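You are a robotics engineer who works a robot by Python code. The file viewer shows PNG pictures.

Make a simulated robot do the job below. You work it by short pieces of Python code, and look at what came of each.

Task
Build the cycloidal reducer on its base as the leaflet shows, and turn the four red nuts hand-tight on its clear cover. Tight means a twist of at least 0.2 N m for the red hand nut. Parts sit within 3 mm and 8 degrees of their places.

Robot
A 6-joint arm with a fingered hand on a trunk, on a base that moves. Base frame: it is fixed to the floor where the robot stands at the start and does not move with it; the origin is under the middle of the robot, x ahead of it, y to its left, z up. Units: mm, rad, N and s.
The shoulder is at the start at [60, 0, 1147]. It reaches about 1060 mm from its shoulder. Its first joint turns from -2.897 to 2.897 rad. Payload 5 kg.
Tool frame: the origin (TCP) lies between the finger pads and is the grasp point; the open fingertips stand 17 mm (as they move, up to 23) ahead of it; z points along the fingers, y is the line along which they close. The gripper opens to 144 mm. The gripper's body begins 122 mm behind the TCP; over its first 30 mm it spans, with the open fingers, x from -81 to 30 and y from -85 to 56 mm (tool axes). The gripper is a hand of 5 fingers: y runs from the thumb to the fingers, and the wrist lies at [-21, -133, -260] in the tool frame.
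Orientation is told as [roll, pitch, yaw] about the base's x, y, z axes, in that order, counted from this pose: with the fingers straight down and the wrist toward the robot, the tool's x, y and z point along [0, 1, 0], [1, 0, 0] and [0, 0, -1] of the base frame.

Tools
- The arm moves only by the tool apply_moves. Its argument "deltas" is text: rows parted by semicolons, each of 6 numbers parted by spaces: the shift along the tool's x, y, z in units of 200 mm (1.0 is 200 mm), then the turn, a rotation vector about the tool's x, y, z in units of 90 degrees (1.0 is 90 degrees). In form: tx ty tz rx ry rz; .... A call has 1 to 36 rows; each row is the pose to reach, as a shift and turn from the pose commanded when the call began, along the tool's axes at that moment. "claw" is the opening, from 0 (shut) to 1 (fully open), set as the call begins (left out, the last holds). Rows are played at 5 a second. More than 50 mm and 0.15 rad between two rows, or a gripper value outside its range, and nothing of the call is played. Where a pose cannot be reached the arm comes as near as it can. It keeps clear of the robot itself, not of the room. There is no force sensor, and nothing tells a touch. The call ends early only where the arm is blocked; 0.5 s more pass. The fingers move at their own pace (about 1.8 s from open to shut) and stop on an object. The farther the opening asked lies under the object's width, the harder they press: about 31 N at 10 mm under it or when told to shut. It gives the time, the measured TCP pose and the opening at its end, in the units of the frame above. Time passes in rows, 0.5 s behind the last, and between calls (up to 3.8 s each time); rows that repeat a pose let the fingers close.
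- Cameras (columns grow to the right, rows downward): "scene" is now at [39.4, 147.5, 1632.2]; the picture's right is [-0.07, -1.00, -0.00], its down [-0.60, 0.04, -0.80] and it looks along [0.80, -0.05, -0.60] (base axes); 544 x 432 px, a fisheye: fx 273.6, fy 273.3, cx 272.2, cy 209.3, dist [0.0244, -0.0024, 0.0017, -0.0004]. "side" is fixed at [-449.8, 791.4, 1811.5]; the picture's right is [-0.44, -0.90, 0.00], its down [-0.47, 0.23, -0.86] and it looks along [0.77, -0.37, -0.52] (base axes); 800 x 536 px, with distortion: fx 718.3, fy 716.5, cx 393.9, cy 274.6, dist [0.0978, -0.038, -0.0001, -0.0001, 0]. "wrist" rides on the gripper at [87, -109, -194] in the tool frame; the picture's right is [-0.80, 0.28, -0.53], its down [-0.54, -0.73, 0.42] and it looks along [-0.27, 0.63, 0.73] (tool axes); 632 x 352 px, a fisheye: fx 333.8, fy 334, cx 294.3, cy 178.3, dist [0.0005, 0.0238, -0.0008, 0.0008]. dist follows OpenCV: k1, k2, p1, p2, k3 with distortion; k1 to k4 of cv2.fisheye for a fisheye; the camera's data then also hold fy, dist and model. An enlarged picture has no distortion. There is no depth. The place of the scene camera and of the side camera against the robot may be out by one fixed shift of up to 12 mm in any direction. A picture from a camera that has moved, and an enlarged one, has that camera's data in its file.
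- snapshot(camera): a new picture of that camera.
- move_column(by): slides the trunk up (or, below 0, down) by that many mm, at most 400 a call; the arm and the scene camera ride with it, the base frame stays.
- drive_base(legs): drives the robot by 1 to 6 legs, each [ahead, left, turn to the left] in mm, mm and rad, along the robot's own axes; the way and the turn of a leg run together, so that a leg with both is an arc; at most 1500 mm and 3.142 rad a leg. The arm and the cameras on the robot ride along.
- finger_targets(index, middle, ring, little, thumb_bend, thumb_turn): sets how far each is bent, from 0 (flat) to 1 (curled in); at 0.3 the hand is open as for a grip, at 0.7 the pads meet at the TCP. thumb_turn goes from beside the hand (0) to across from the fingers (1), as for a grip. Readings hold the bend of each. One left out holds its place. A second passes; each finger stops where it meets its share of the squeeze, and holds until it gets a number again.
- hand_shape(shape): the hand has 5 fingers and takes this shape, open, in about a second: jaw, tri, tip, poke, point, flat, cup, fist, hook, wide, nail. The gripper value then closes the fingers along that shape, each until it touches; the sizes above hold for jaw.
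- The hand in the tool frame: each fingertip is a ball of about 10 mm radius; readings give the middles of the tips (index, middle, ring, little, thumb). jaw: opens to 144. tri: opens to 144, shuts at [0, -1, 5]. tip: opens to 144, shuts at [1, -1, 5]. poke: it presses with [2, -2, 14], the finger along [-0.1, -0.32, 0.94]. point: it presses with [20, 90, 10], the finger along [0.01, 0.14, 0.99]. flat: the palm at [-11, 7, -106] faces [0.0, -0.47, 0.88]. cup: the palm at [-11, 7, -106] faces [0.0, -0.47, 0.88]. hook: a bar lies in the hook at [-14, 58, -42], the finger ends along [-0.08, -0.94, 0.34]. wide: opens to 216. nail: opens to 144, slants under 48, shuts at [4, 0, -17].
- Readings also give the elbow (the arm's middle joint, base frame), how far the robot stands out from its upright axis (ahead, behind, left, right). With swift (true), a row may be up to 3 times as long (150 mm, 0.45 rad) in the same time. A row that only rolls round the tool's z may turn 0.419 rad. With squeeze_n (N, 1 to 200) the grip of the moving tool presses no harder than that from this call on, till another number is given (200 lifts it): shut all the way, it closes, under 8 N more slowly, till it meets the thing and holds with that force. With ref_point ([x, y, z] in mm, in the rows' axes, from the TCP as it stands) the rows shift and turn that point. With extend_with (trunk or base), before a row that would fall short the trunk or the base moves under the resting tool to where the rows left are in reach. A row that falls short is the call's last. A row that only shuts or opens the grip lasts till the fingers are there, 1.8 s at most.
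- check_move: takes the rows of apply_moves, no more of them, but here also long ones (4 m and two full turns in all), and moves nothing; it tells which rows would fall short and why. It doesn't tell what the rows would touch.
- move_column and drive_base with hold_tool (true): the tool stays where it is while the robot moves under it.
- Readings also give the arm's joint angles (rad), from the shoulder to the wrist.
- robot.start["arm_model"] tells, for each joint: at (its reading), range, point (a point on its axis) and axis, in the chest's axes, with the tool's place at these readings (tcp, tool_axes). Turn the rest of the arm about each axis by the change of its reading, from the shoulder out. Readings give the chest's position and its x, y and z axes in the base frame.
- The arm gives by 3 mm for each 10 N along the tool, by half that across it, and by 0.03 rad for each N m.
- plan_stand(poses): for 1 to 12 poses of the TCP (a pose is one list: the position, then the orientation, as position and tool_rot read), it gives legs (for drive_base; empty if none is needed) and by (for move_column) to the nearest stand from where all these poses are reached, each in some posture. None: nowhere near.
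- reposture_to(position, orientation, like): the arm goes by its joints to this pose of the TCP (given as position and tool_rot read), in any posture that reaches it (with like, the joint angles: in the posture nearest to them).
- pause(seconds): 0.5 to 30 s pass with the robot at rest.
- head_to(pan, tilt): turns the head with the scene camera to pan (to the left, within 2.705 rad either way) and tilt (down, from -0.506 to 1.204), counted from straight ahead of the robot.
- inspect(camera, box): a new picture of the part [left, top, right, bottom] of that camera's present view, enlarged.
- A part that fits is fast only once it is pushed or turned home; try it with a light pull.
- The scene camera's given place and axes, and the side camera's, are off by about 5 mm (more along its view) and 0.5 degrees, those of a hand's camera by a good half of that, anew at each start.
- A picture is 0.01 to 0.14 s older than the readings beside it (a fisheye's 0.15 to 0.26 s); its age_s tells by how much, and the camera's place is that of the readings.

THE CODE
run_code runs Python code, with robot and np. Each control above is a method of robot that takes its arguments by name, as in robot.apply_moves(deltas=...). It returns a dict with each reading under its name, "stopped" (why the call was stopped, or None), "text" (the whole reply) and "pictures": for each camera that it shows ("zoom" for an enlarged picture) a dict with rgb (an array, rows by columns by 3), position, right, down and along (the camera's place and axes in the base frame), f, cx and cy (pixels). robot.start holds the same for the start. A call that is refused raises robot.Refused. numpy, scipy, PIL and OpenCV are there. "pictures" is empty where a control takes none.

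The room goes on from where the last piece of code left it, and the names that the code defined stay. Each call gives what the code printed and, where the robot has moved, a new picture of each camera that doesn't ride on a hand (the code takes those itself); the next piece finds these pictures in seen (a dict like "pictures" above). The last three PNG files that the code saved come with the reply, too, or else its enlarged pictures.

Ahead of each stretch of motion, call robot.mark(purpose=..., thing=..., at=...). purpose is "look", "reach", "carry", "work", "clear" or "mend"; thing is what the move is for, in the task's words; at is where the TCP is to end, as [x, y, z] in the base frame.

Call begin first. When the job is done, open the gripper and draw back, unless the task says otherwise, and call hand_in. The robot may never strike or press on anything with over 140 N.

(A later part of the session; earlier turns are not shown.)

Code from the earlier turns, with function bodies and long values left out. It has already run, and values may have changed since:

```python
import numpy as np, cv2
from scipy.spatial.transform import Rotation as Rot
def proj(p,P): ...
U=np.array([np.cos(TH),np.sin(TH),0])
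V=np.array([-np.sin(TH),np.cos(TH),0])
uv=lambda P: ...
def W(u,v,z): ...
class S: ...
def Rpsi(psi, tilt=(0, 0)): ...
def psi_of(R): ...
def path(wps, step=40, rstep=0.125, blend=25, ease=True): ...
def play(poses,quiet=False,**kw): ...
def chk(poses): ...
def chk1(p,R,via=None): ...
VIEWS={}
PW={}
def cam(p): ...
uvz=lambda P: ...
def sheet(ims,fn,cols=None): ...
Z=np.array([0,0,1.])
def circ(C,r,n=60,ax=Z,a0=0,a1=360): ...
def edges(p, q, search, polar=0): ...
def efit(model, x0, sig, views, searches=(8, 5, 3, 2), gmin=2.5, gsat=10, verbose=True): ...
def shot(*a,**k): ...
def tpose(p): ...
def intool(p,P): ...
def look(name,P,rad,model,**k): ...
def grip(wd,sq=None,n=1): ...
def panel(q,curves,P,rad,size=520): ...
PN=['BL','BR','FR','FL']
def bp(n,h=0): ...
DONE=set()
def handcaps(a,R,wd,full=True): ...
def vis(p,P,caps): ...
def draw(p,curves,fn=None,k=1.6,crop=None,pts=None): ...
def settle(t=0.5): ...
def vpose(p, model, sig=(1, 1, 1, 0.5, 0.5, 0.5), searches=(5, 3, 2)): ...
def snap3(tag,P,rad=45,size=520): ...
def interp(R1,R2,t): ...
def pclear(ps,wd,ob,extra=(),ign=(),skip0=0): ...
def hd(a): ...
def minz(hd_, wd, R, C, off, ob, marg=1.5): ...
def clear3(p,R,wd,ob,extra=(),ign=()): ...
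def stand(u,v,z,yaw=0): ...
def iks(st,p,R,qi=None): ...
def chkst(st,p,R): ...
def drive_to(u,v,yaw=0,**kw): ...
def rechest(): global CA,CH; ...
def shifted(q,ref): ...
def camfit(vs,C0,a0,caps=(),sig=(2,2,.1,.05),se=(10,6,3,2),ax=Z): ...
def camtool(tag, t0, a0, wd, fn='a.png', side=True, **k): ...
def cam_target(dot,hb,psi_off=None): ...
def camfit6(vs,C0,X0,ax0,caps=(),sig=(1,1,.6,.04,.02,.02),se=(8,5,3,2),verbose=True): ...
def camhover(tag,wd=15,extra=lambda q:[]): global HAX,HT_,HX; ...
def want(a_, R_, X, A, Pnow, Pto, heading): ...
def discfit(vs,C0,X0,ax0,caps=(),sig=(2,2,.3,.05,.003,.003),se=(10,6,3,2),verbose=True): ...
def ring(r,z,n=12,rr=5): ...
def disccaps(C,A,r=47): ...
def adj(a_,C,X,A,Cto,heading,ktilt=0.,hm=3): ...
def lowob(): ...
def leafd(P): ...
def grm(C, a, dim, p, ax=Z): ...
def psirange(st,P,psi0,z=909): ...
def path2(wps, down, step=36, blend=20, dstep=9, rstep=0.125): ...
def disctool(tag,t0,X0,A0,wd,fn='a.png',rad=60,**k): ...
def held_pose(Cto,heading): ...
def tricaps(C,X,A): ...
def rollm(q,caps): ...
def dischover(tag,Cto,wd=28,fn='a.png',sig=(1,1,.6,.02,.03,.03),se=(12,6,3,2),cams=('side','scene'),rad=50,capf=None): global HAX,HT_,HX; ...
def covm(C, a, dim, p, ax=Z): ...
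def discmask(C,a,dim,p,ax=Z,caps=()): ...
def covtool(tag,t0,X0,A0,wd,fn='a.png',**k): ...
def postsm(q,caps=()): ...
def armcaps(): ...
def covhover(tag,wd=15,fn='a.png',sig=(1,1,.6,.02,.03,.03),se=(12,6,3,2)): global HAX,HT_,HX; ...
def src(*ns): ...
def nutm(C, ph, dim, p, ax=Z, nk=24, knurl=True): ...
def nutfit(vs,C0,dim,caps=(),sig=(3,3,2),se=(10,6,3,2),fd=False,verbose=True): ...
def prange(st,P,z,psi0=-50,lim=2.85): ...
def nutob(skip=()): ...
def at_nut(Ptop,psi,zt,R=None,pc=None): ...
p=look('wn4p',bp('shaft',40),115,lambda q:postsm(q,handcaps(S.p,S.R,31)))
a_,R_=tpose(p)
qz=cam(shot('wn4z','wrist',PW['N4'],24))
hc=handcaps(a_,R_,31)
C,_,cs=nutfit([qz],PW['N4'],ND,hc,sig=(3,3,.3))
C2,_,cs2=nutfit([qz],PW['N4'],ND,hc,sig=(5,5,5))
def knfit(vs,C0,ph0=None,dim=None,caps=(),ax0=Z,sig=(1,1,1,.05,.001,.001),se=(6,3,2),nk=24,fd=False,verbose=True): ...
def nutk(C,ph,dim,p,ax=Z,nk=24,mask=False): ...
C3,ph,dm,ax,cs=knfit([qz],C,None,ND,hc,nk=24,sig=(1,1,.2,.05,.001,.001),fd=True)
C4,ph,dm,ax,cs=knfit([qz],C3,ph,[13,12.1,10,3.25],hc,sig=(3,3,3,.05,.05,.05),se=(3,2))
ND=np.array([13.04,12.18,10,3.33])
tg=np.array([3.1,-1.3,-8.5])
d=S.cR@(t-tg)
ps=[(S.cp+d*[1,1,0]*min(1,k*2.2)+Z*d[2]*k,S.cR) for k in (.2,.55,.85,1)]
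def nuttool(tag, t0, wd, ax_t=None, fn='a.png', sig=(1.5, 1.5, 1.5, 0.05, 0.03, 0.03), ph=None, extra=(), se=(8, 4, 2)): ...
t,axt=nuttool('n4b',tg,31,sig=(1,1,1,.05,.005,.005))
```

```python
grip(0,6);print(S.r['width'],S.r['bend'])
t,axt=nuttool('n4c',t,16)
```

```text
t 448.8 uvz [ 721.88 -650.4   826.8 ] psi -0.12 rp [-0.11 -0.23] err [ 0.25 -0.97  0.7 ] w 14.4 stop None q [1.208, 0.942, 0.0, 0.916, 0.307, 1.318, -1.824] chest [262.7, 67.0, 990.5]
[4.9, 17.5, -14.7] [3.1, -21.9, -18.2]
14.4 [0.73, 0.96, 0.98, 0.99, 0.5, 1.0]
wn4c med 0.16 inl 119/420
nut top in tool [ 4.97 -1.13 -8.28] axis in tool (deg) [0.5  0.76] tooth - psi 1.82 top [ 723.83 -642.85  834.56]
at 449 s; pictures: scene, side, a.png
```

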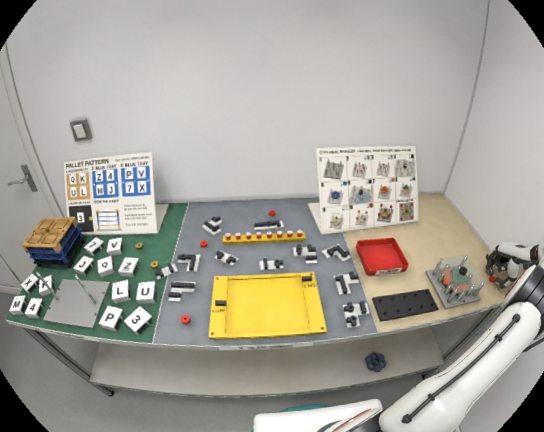

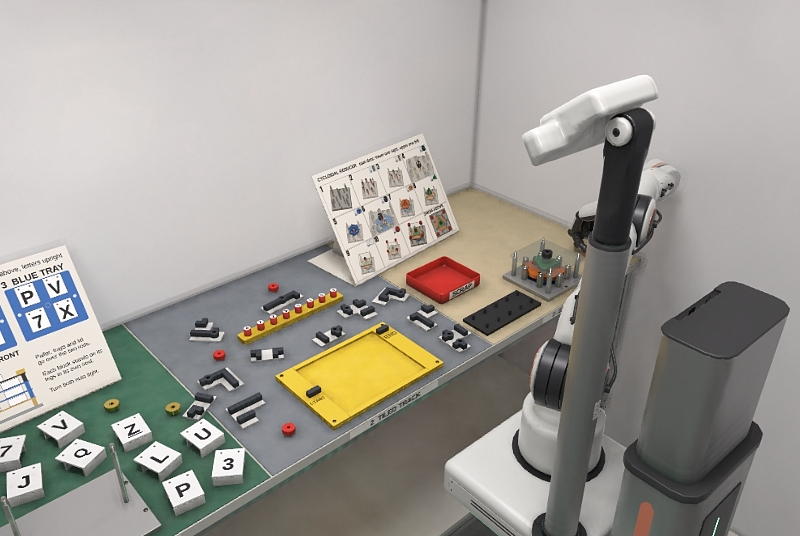

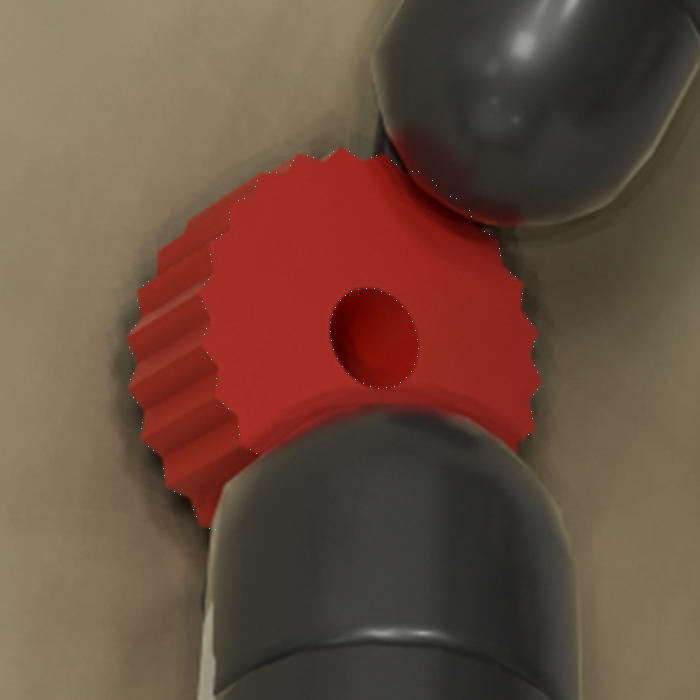

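```python
NT,NAX=t.copy(),axt.copy()
def over(post,psi,ztop,t=None):
    R=Rpsi(psi);t=NT if t is None else t
    return np.r_[bp(post)[:2],ztop]-R@t,R
p1,R1=over('FR',45,922.5)
p0=S.cp.copy();wps=[(p0+Z*45,Rpsi(3)),(p0+Z*112+V*45-U*14,Rpsi(22)),(p1+Z*20,R1),(p1,R1)]
ps=[(p0+Z*5,S.cR),(p0+Z*13,S.cR)];sv=(S.cp,S.cR);S.cp=ps[-1][0];ps+=path(wps,step=28,blend=22,rstep=.12);S.cp,S.cR=sv
ex=[(NT+[0,0,2],NT+[0,0,3],13)]
print(len(ps),pclear(ps,15,nutob(['N4']),ex,ign=['bench']),chk1(p1,R1))
for p_,R_ in ps: print(uvz(p_).round(1),round(psi_of(R_)),clear3(p_,R_,15,nutob(['N4']),ex,ign=['bench']))
```

```text
12 (np.float64(3.2), 'FR', 21, 11, array([ 681., -520.,  914.])) every row is in reach
[ 721.9 -649.4  831.1] 0 (np.float64(23.6), 'wall', 17)
[ 721.9 -649.4  839.1] 0 (np.float64(23.6), 'wall', 17)
[ 721.9 -649.4  850.5] 1 (np.float64(24.4), 'wall', 17)
[ 720.5 -645.   873. ] 4 (np.float64(25.3), 'wall', 20)
[ 716.6 -632.3  896.6] 10 (np.float64(23.4), 'wall', 20)
[ 711.8 -617.   919.3] 17 (np.float64(24.7), 'wall', 20)
[ 706.  -598.7  934.5] 23 (np.float64(29.6), 'wall', 20)
[ 698.4 -575.1  936.7] 30 (np.float64(40.2), 'wall', 20)
[ 690.2 -550.2  935.6] 37 (np.float64(33.9), 'FR', 21)
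[ 683.2 -528.5  930.9] 44 (np.float64(20.4), 'FR', 21)
[ 680.5 -520.3  921.2] 45 (np.float64(10.1), 'FR', 21)
[ 680.5 -520.3  914.2] 45 (np.float64(3.2), 'FR', 21)
at 449 s; pictures: scene, side
```

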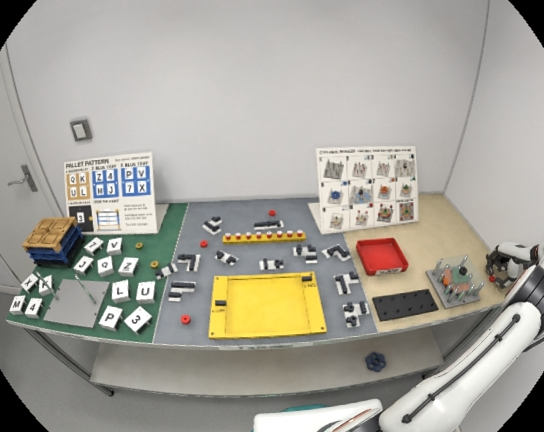

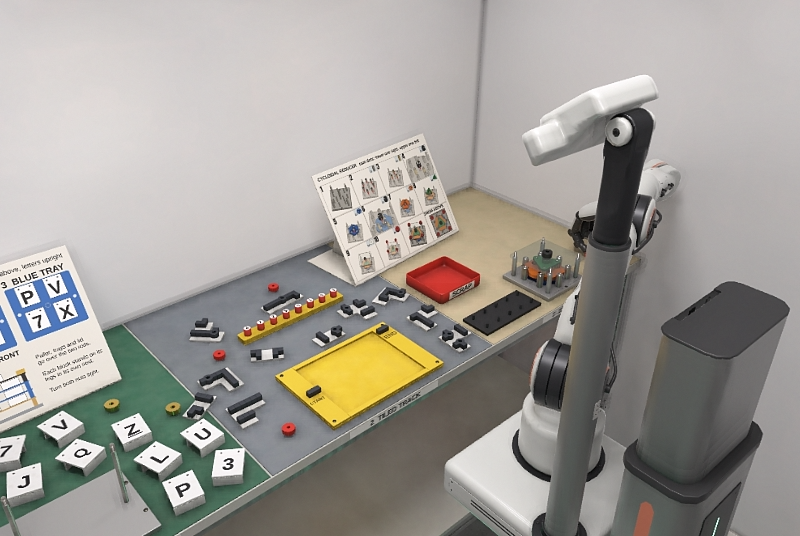

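```python
robot.mark(purpose='carry',thing='red nut',at=[float(x) for x in p1-Z*8])
play(ps);settle();DONE.add('N4');print(S.r['fingertips'])
vs=snap3('n4d',bp('FR',76),34,600)
```

```text
t 451.6 uvz [ 680.44 -519.91  913.2 ] psi 45.09 rp [ 0.06 -0.06] err [-0.19  0.37 -1.02] w 14.3 stop None q [1.169, 0.763, 0.0, 1.011, -0.063, 1.995, -2.653] chest [262.6, 67.2, 990.5]
[[4.9, 17.5, -14.7], [-12.0, -2.9, -83.8], [-34.9, -5.9, -92.8], [-51.9, -8.1, -99.8], [3.1, -21.9, -18.2]]
at 452 s; pictures: scene, side, a.png
```

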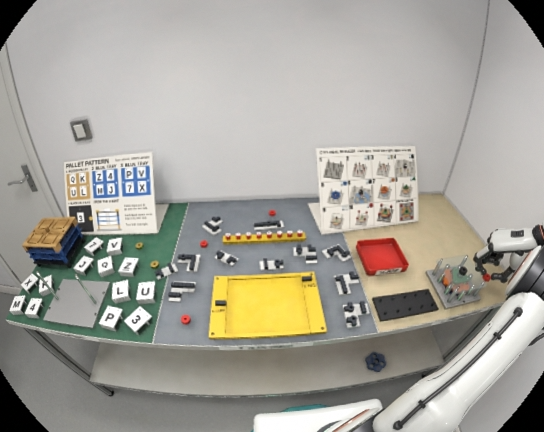

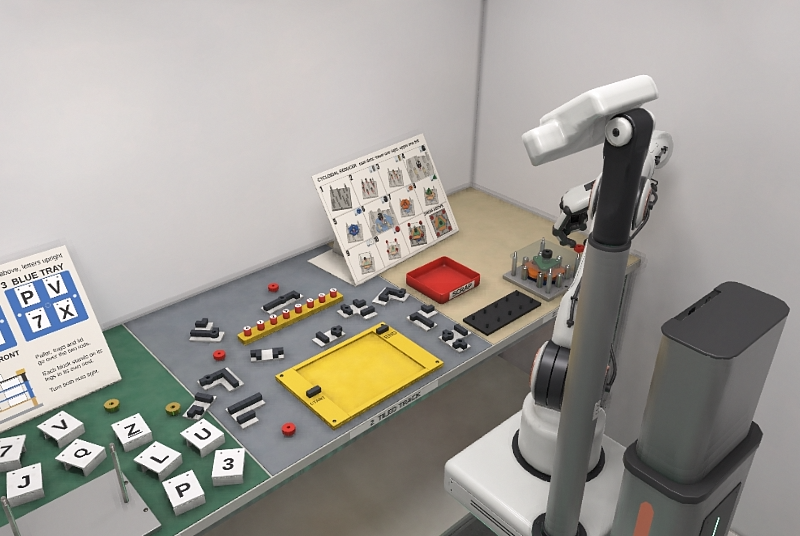

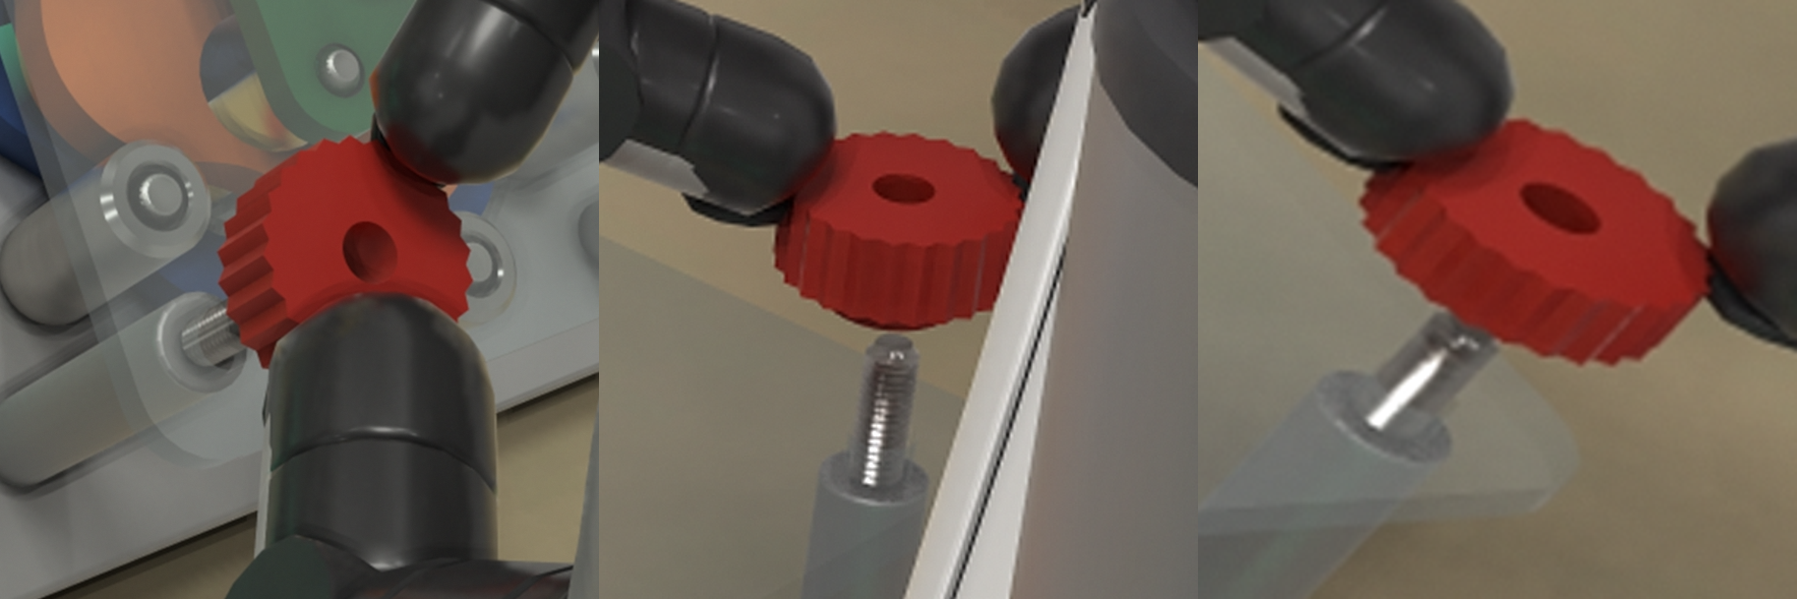

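```python
def fixcaps(skip=()):
    o=[(bp('shaft',65),bp('shaft',66),14)]
    for n in PN:
        if n+'nut' in DONE and n not in skip: o.append((bp(n,67),bp(n,69),14))
    return o
def refm(q,caps=()):
    # fixed marks: posts, the knob, the pins' tops under the cover
    o=postsm(q,list(caps)+fixcaps())
    return o
def nuthover(tag,post,wd=15,held=True,ztop=None,fn='a.png',cams=('side','scene'),sig=(1,1,1,.05,.03,.03),size=600,lockxy=False):
    global NT,NAX,NPH
    C0=S.p+S.R@NT if held else np.r_[bp(post)[:2],ztop];ex=handcaps(S.p,S.R,wd)+[(C0-Z*5,C0-Z*6,14.5)];ac=armcaps()
    p=look('w'+tag,(bp('shaft',45)*.6+bp(post,45)*.4),118,lambda q:refm(q,ex),verbose=False);a,R=tpose(p)
    if held: C0=a+R@NT;A0=R@NAX
    else: A0=Z
    vs=[cam(shot('wz'+tag,'wrist',C0-Z*8,27))]
    for c in cams:
        ref=vpose(shot(c[:2]+tag,c,bp('shaft',50),115 if c=='side' else 100),lambda q:refm(q,ex+ac));vs.append(shifted(shot(c[:2]+'z'+tag,c,C0-Z*10,42 if c=='side' else 30),ref))
    hc=[(x,y,r-1) for x,y,r in handcaps(a,R,wd)];col=[(W(*COL,1000),W(*COL,1700),48)] if 'COL' in globals() else []
    capsf=lambda q:hc+fixcaps([post])+(ac if q['cam']!='wrist' else [])
    M={id(q):[vis(q,c,capsf(q)) for c in nutm(C0,0,ND,q,A0,knurl=False)] for q in vs}
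    x=efit(lambda x,q:list(zip(nutm(C0+U*x[0]+V*x[1]+Z*x[2],0,ND,q,A0,knurl=False),M[id(q)])),np.zeros(3),[.2,.2,3] if lockxy else [1.5,1.5,1.5 if held else 3],vs,(22,12,7,5),gmin=1,gsat=5,verbose=False)
    C1=C0+U*x[0]+V*x[1]+Z*x[2]
    _,ph,_,_,_=knfit(vs[:1],C1,None,ND,hc,A0,sig=(.5,.5,.5,.05,.01,.01),se=(6,3),verbose=False)
    C,ph,A,cs=knfit2(vs,C1,ph,capsf,A0,sig)
    if held: NT,NAX=R.T@(C-a),R.T@A
    NPH=ph;B=C-14*A;t=R.T@(C-a)
    print('top z %.2f'%C[2],'top-stud',(uv(C)-uv(bp(post))).round(2),'bottom-stud',(uv(B)-uv(bp(post))).round(2),'tilt',(uv(A)*57.3).round(1),'in tool',t.round(2),'tooth %.2f'%(np.degrees(ph)%15),'tooth-psi %.2f'%((np.degrees(ph)-psi_of(R))%15),'psi true %.2f'%psi_of(R))
    NLOG.append(dict(tag=tag,post=post,cp=S.cp.copy(),cR=S.cR.copy(),a=a,R=R,C=C,A=A,ph=ph,t=t,tips=np.array(S.r['fingertips']),q=np.array(S.r['joint angles'])))
    sheet([panel(q,c+refm(q,ex+(ac if q['cam']!='wrist' else [])),C-Z*9,26,size) for q,c in zip(vs,cs)],fn);return a,R,C,A
def knfit2(vs,C0,ph0,capsf,ax0,sig,se=(5,3,2)):
    f=lambda x:(C0+U*x[0]+V*x[1]+Z*x[2],ph0+x[3],Rot.from_rotvec(U*x[4]+V*x[5]).apply(ax0))
    M={id(q):[vis(q,c,capsf(q))*m for c,m in zip(nutk(C0,ph0,ND,q,ax0),nutk(C0,ph0,ND,q,ax0,24,True))] for q in vs}
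    def g(x,q):
        C,ph,ax=f(x);return list(zip(nutk(C,ph,ND,q,ax),M[id(q)]))
    x=efit(g,np.zeros(6),sig,vs,se,gmin=1.0,gsat=5)
    return f(x)+([g(x,q) for q in vs],)
NLOG=[]
a_,R_,C,A=nuthover('n4e','FR')
draw(cam(VIEWS['wn4e']),refm(cam(VIEWS['wn4e']),handcaps(a_,R_,15)),'b.png',1.3)
```

```text
true [ 681.93 -520.47  914.74] true-cmd [ 1.4  -0.15  0.52  4.88 -0.2   0.86] read-cmd [-0.06  0.5  -0.92] camread-cmd [0.84 1.01 0.8 ]
wzn4e med 0.41 inl 114/420; sizn4e med 99.00 inl 0/420; sczn4e med 0.46 inl 119/420
top z 922.51 top-stud [ 1.71 -0.03] bottom-stud [ 1.59 -0.19] tilt [0.5 0.6] in tool [ 4.85 -0.79 -7.77] tooth 1.45 tooth-psi 1.41 psi true 45.05
at 452 s; pictures: a.png, b.png
```

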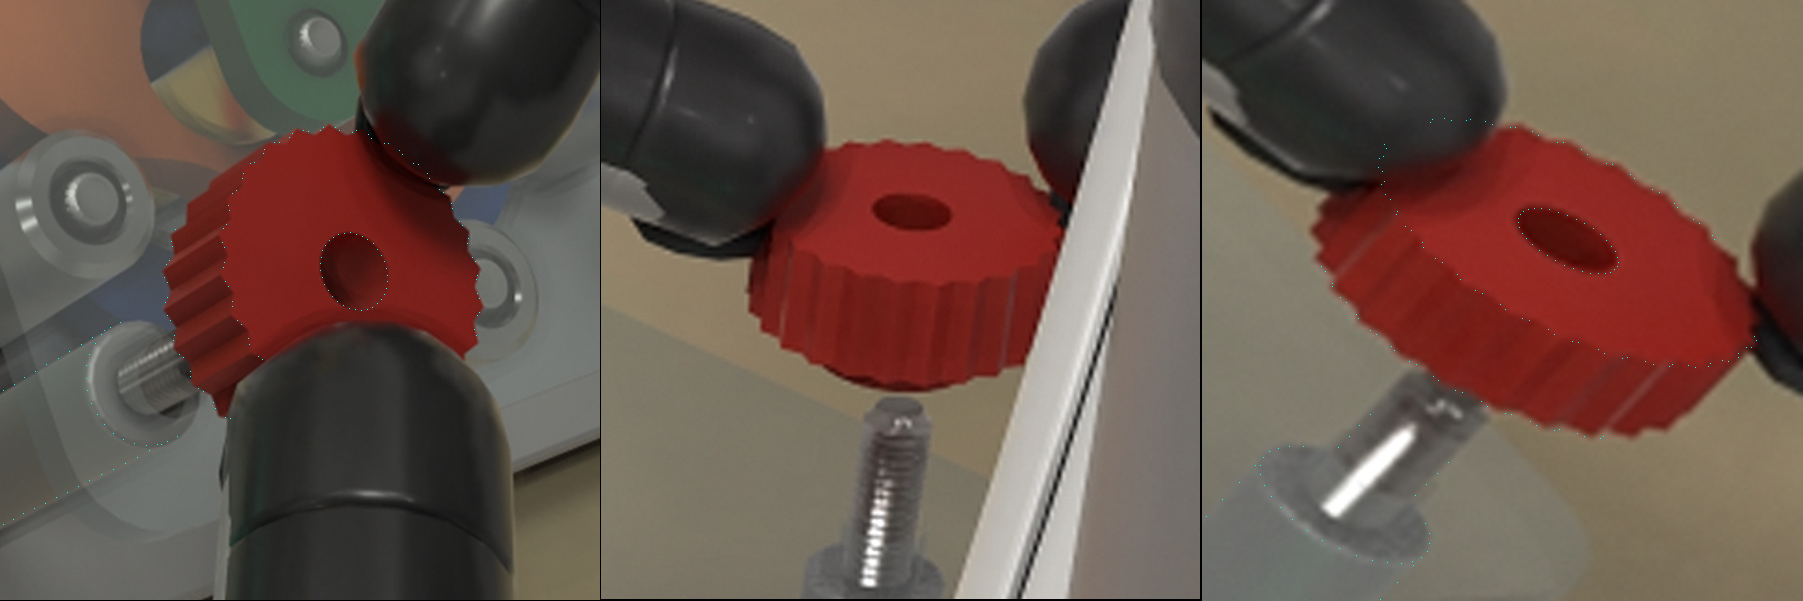

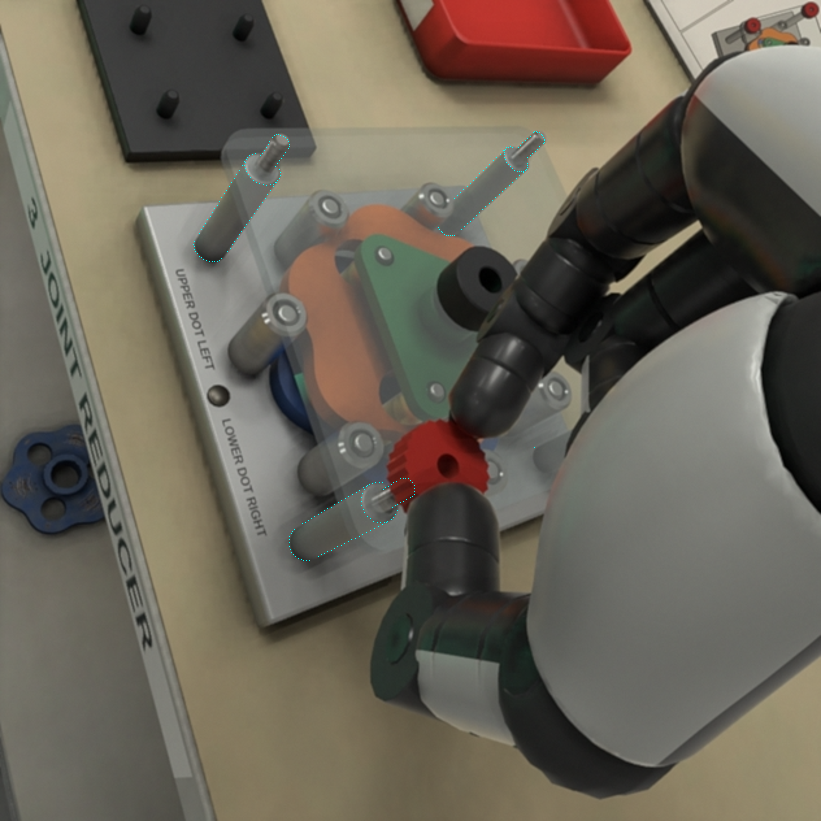

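```python
def nudge(d,R=None,ks=(.35,.75,1),lead=2.2,**kw):
    d=np.array(d,float);R=S.cR if R is None else R
    play([(S.cp+d*[1,1,0]*min(1,k*lead)+Z*d[2]*k,interp(S.cR,R,min(1,k*1.5))) for k in ks],**kw);settle()
B=C-14*A;d=bp('FR',71)-B;print(uvz(d))
nudge(d)
a_,R_,C,A=nuthover('n4f','FR')
```

```text
[-1.59  0.19 -4.58]
t 453.0 uvz [ 678.55 -521.89  908.2 ] psi 45.09 rp [ 0.17 -0.11] err [ 0.09 -1.8  -1.44] w 14.3 stop None q [1.173, 0.764, 0.0, 1.019, -0.059, 1.986, -2.656] chest [262.6, 67.2, 990.5]
true [ 679.95 -521.08  909.33] true-cmd [ 1.01 -0.94 -0.31  6.81 -0.18  2.04] read-cmd [-0.39 -1.75 -1.34] camread-cmd [ 1.18 -1.   -0.62]
wzn4f med 0.50 inl 121/420; sizn4f med 99.00 inl 0/420; sczn4f med 0.53 inl 109/420
top z 917.55 top-stud [-0.58 -0.72] bottom-stud [-0.73 -0.9 ] tilt [0.6 0.8] in tool [ 5.03 -1.05 -8.22] tooth 1.50 tooth-psi 1.38 psi true 45.12
at 454 s; pictures: scene, side, a.png
```

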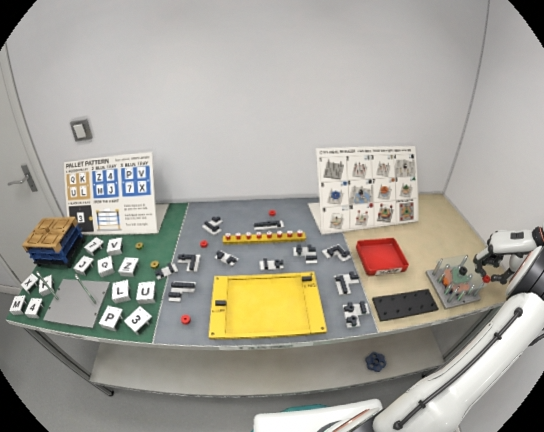

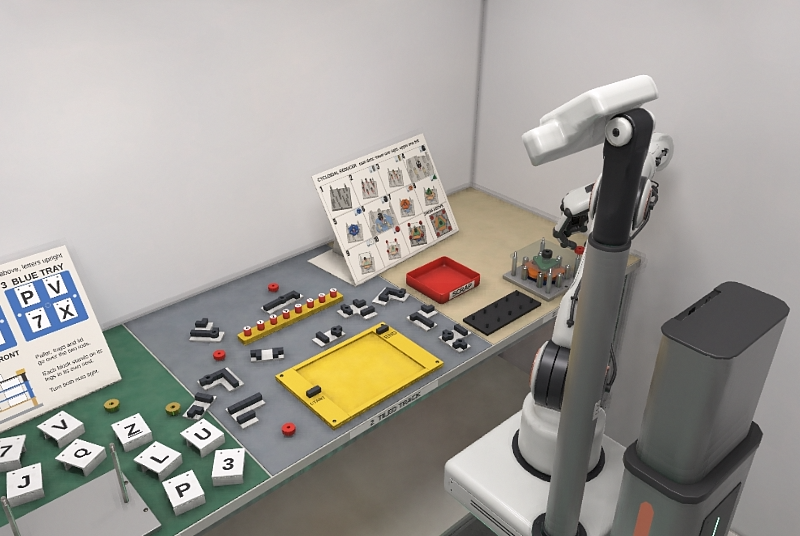

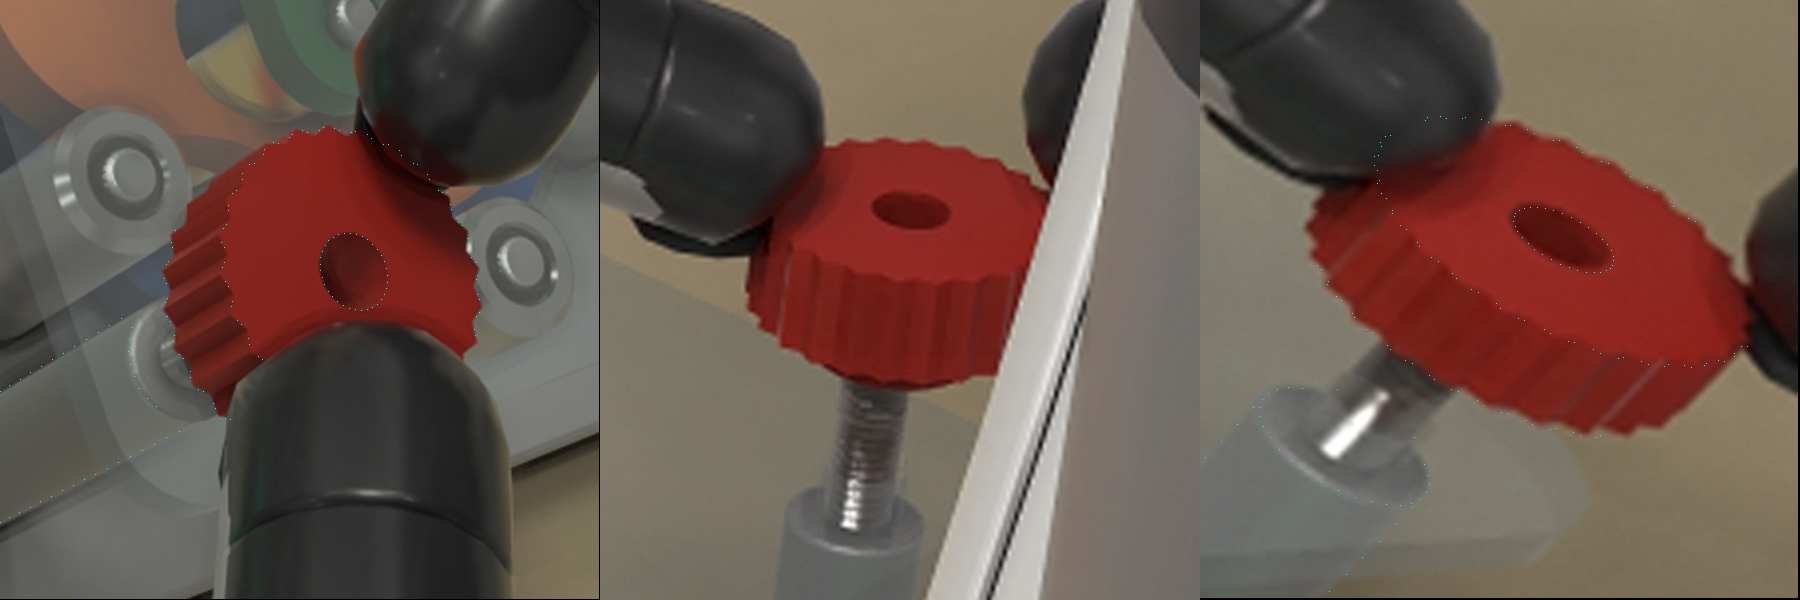

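```python
nudge(U*.55+V*.7-Z*3,ks=(.15,.4,.75,1),lead=7)
a_,R_,C,A=nuthover('n4g','FR')
```

```text
t 454.5 uvz [ 680.52 -520.35  906.  ] psi 45.09 rp [ 0.17 -0.06] err [ 1.24 -0.62 -0.64] w 14.4 stop None q [1.169, 0.763, 0.0, 1.028, -0.054, 1.976, -2.653] chest [262.6, 67.2, 990.5]
true [ 680.76 -520.06  907.74] true-cmd [ 1.27 -0.62  1.11  5.25 -0.89  0.91] read-cmd [ 1.06 -0.82 -0.64] camread-cmd [ 0.68 -1.11  1.29]
wzn4g med 0.31 inl 116/420; sizn4g med 99.00 inl 0/420; sczn4g med 0.54 inl 106/420
top z 915.22 top-stud [0.62 0.42] bottom-stud [0.38 0.32] tilt [1.  0.4] in tool [ 4.83 -0.71 -7.47] tooth 1.67 tooth-psi 1.62 psi true 45.05
at 455 s; pictures: scene, side, a.png
```

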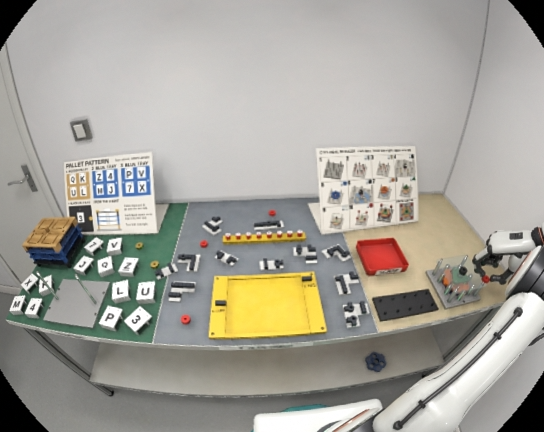

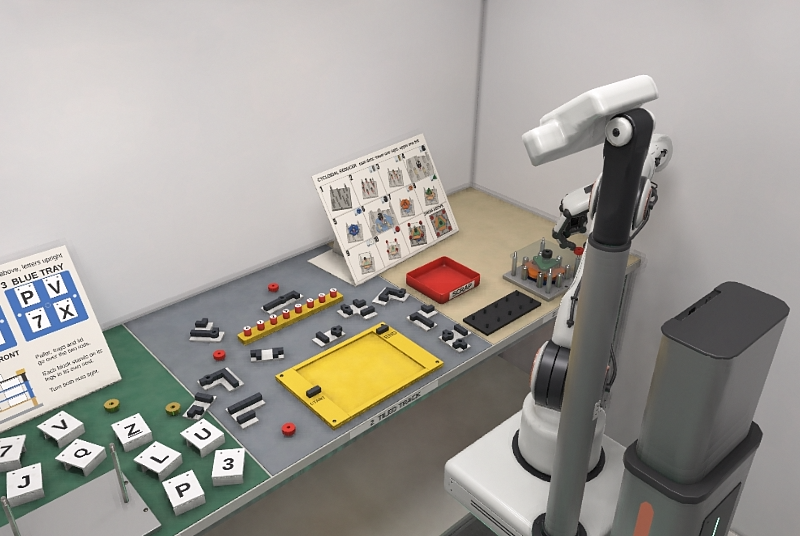

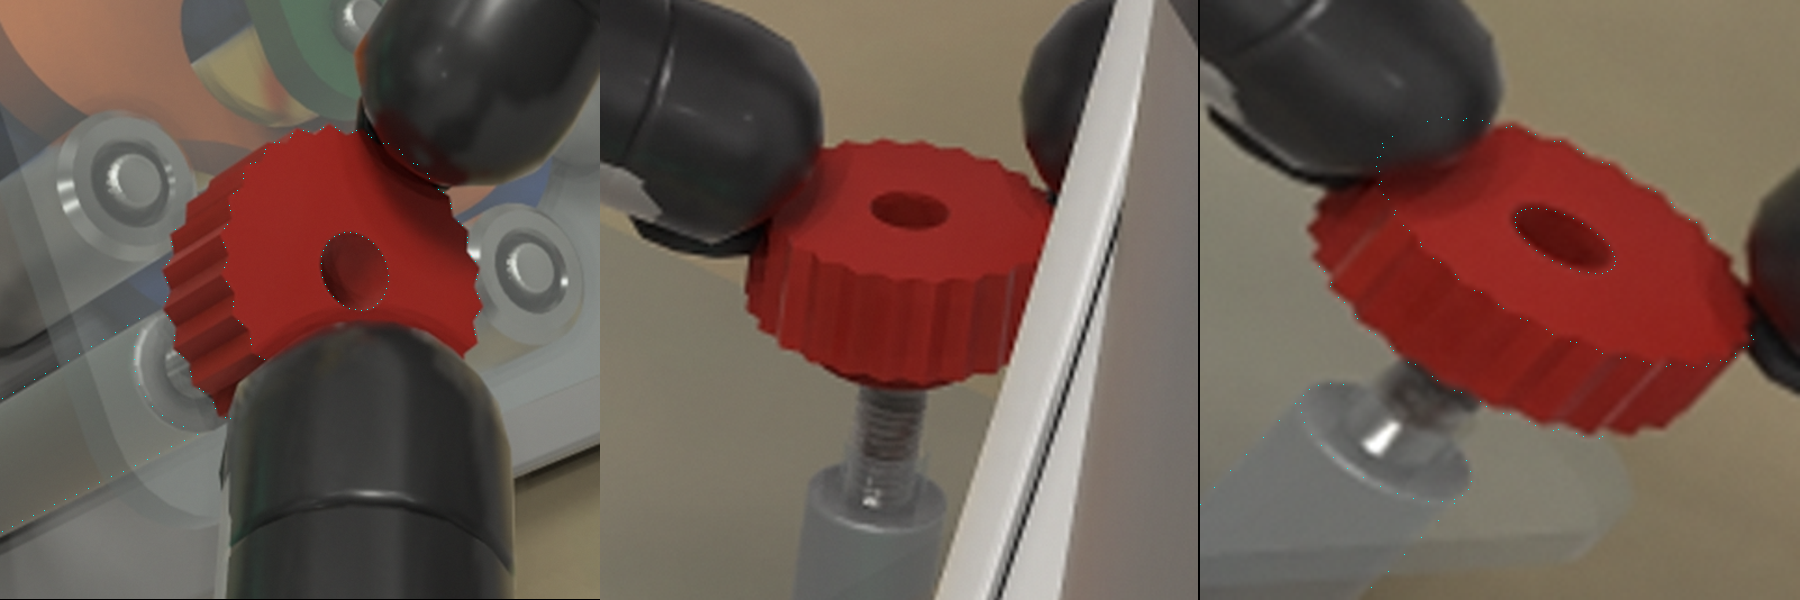

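```python
nudge(-U*.25-V*.2-Z*5,ks=(.2,.5,.8,1),lead=4)
a_,R_,C,A=nuthover('n4h','FR');print(S.r['fingertips'])
```

```text
t 456.3 uvz [ 680.31 -521.12  901.8 ] psi 45.09 rp [ 0.17 -0.11] err [ 1.43 -1.16  0.16] w 14.2 stop None q [1.169, 0.768, 0.0, 1.03, -0.049, 1.967, -2.651] chest [262.6, 67.2, 990.5]
true [ 681.35 -520.75  902.44] true-cmd [ 2.11 -1.11  0.8   5.65  1.21  1.03] read-cmd [ 1.1  -1.39  0.16] camread-cmd [ 2.   -0.91  0.81]
wzn4h med 0.38 inl 115/420; sizn4h med 99.00 inl 0/420; sczn4h med 0.33 inl 130/420
top z 909.76 top-stud [ 0.11 -0.15] bottom-stud [ 0.09 -0.11] tilt [ 0.1 -0.2] in tool [ 5.7  -1.41 -7.31] tooth 1.28 tooth-psi 1.23 psi true 45.06
[[3.8, 16.4, -14.4], [-12.0, -2.9, -83.8], [-34.9, -5.9, -92.8], [-51.9, -8.1, -99.8], [2.8, -20.6, -16.9]]
at 457 s; pictures: scene, side, a.png
```

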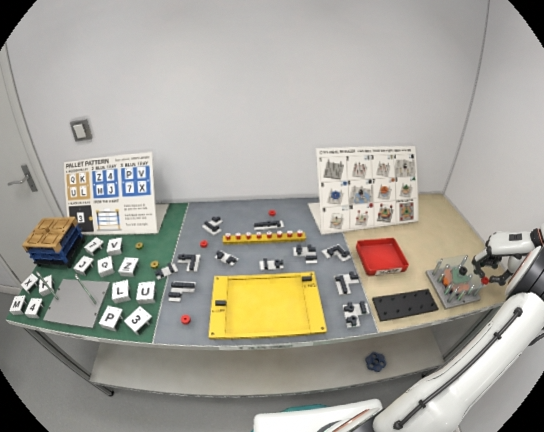

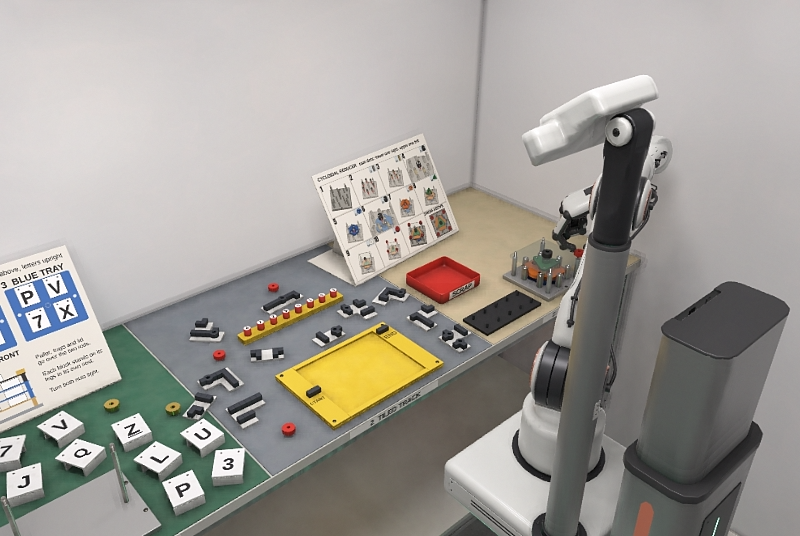

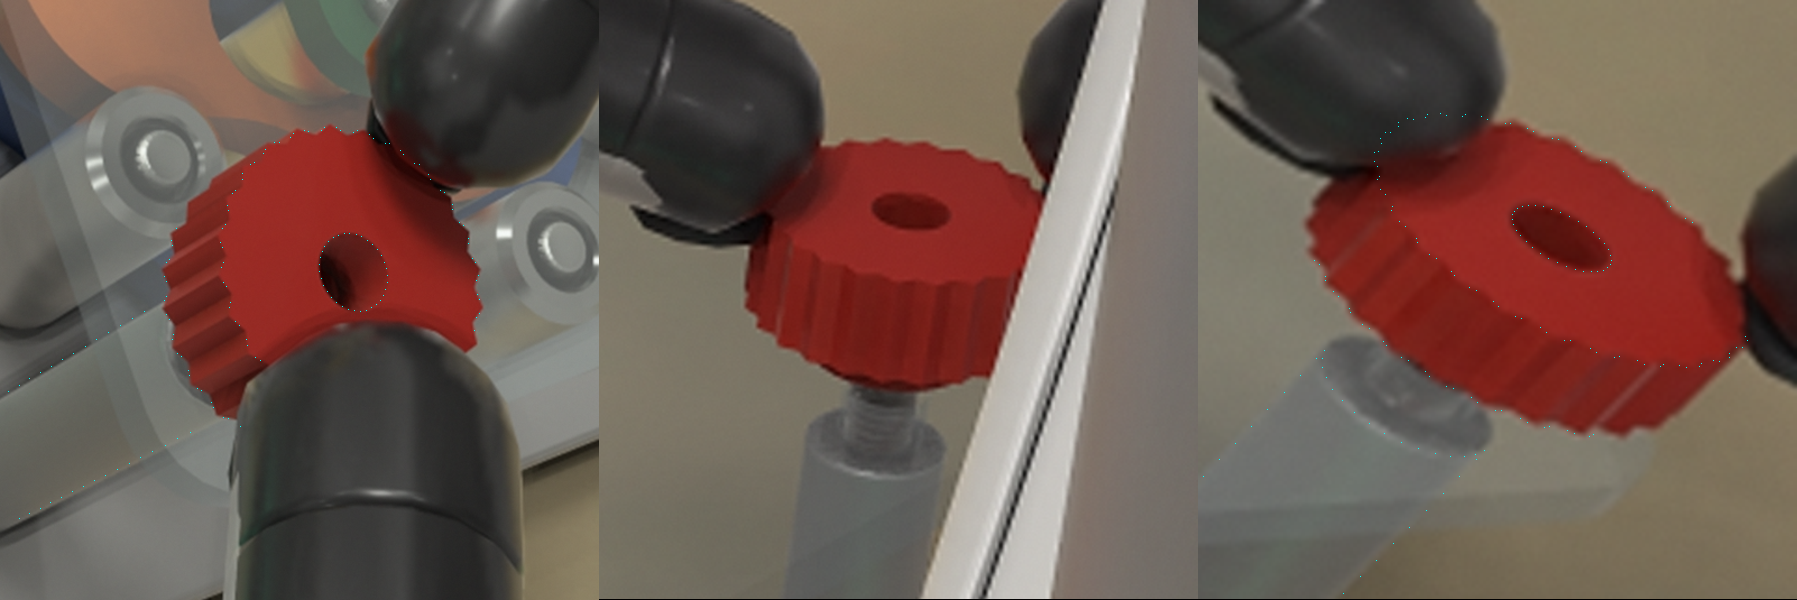

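```python
nudge(-U*.5+V*.4-Z*2.5,ks=(.35,.75,1),lead=2)
a_,R_,C,A=nuthover('n4i','FR');print(S.r['fingertips'])
```

```text
t 457.4 uvz [ 680.03 -520.63  901.5 ] psi 45.09 rp [ 0.06 -0.06] err [ 1.62 -1.01  2.36] w 14.5 stop None q [1.169, 0.764, 0.0, 1.037, -0.047, 1.96, -2.653] chest [262.6, 67.0, 990.6]
true [ 681.05 -520.3   902.06] true-cmd [ 2.31 -1.07  2.92  4.48  0.47  1.18] read-cmd [ 1.29 -1.4   2.26] camread-cmd [ 2.23 -0.92  2.94]
wzn4i med 0.41 inl 115/420; sizn4i med 99.00 inl 0/420; sczn4i med 0.39 inl 127/420
top z 909.77 top-stud [ 0.07 -0.15] bottom-stud [ 0.04 -0.13] tilt [ 0.1 -0.1] in tool [ 5.19 -1.54 -7.7 ] tooth 1.28 tooth-psi 1.22 psi true 45.07
[[3.8, 16.4, -14.4], [-12.0, -2.9, -83.8], [-34.9, -5.9, -92.8], [-51.9, -8.1, -99.8], [3.1, -21.0, -18.1]]
at 458 s; pictures: scene, side, a.png
```

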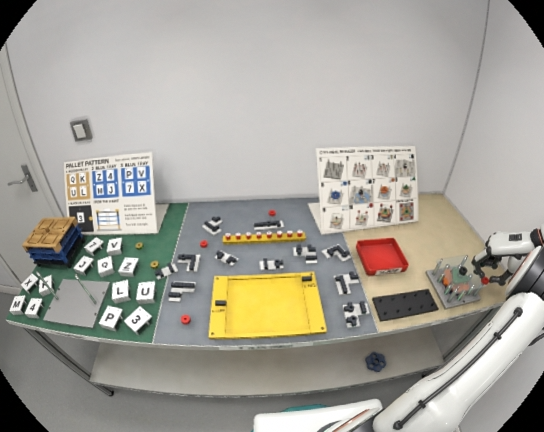

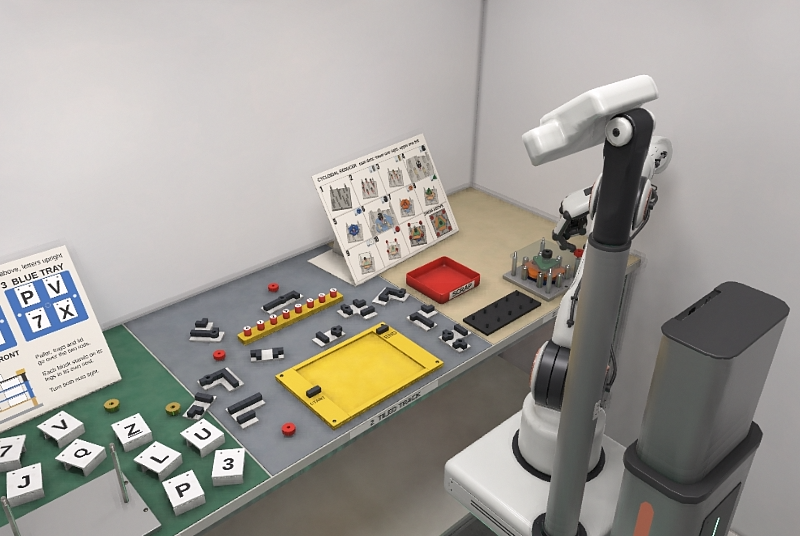

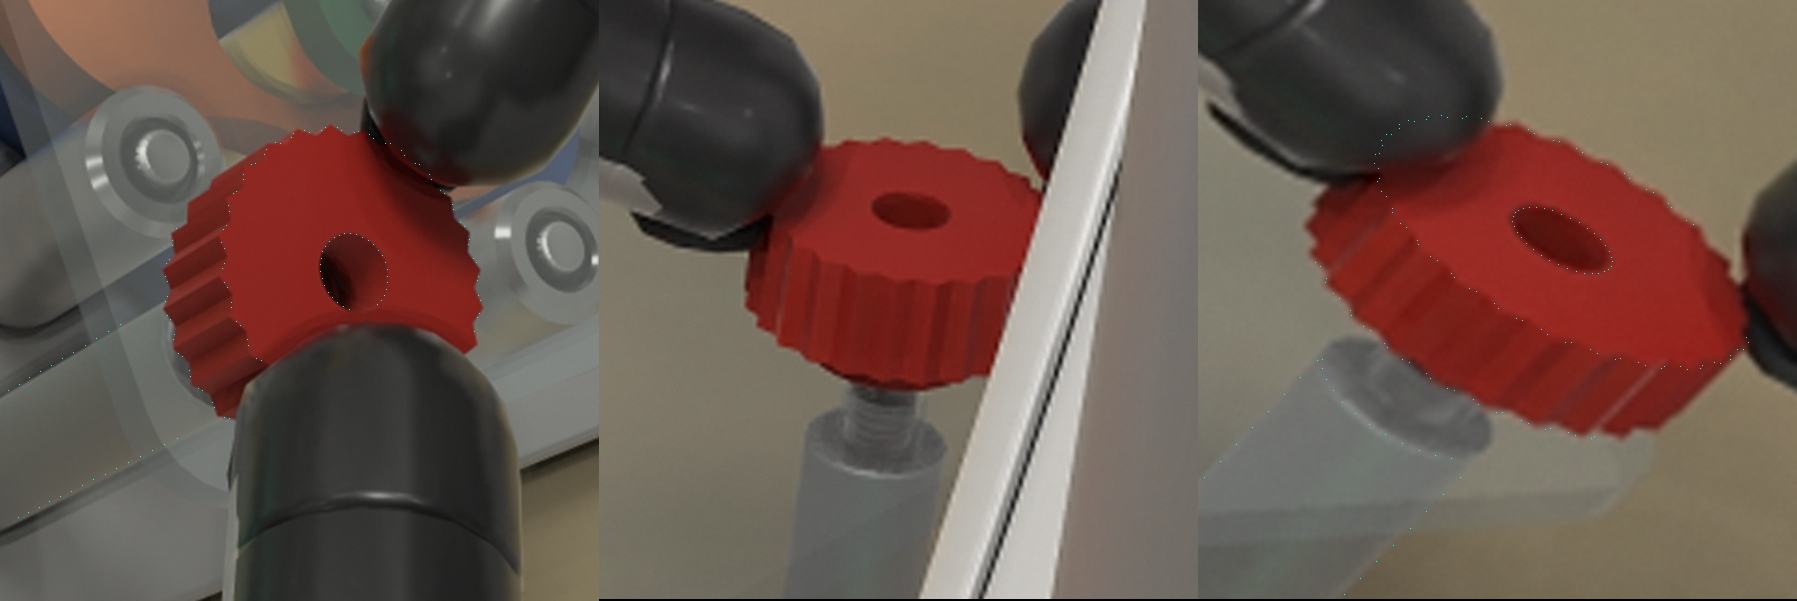

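```python
def arcp(post,psi1,t,e,z1,dpsi=6.5,blend=3,psi0=None):
    # rows about the stud's axis, from the commanded pose to heading psi1; t: the nut in the tool; e: true minus commanded
    psi0=S.psi if psi0 is None else psi0;T=abs(psi1-psi0)/dpsi;n=int(np.ceil(T+1.2))
    v=np.minimum(1,np.minimum((np.arange(n)+.9)/2.,(n-np.arange(n)-.3)/2.));x=np.cumsum(v);x/=x[-1]
    ef=e if callable(e) else (lambda psi:np.array(e,float))
    f=lambda psi:(bp(post)-Rpsi(psi)@np.array([t[0],t[1],0])-W(*ef(psi)[:2],0))*[1,1,0]
    d0=(S.cp-f(psi0))*[1,1,0];z0=S.cp[2]
    return [(f(psi0+(psi1-psi0)*xi)+d0*max(0,1-(k+1)/blend)+Z*(z0+(z1-z0)*xi),Rpsi(psi0+(psi1-psi0)*xi)) for k,xi in enumerate(x)]
S.psi=45.
ps=arcp('FR',-45,(5,-1.3),(1.5,-.3),S.cp[2]);print(len(ps),uvz(ps[0][0]-S.cp),pclear(ps,15,nutob(['FR']),ign=['bench','cover']));chk(ps)
robot.mark(purpose='work',thing='red nut',at=[float(x) for x in ps[-1][0]])
play(ps,squeeze_n=10);S.psi=-45.;settle();print(S.r['fingertips'])
a_,R_,C,A=nuthover('n4j','FR')
```

```text
16 [ 0.01 -0.44  0.  ] (np.float64(15.7), 'knob', 1, 0, array([ 679., -520.,  899.]))
every row is in reach
fingertips at the last pose, as now bent (base frame): [[802.0, -332.0, 914.0], [778.0, -336.0, 983.0], [764.0, -355.0, 992.0], [753.0, -368.0, 999.0], [769.0, -314.0, 917.0]]
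t 461.4 uvz [ 672.36 -524.45  900.  ] psi -44.81 rp [ 0.17 -0.17] err [ 0.96 -2.52  0.86] w 14.4 stop None q [1.094, 0.232, 0.0, 1.845, 0.278, 0.548, -0.761] chest [261.3, 67.1, 989.8]
[[4.2, 16.5, -15.8], [-12.0, -2.9, -83.8], [-34.9, -5.9, -92.8], [-51.9, -8.1, -99.8], [3.9, -21.3, -17.0]]
true [ 673.77 -522.8   900.4 ] true-cmd [ 1.67 -1.04  1.26 -0.42 -5.13  4.14] read-cmd [ 0.26 -2.69  0.86] camread-cmd [ 2.49 -0.97  0.47]
wzn4j med 0.17 inl 121/420; sizn4j med 99.00 inl 0/420; sczn4j med 99.00 inl 0/420
top z 908.31 top-stud [ 0.19 -0.72] bottom-stud [ 0.11 -0.77] tilt [0.3 0.2] in tool [ 5.05 -1.25 -7.9 ] tooth 1.83 tooth-psi 1.60 psi true -44.76
at 462 s; pictures: scene, side, a.png
```

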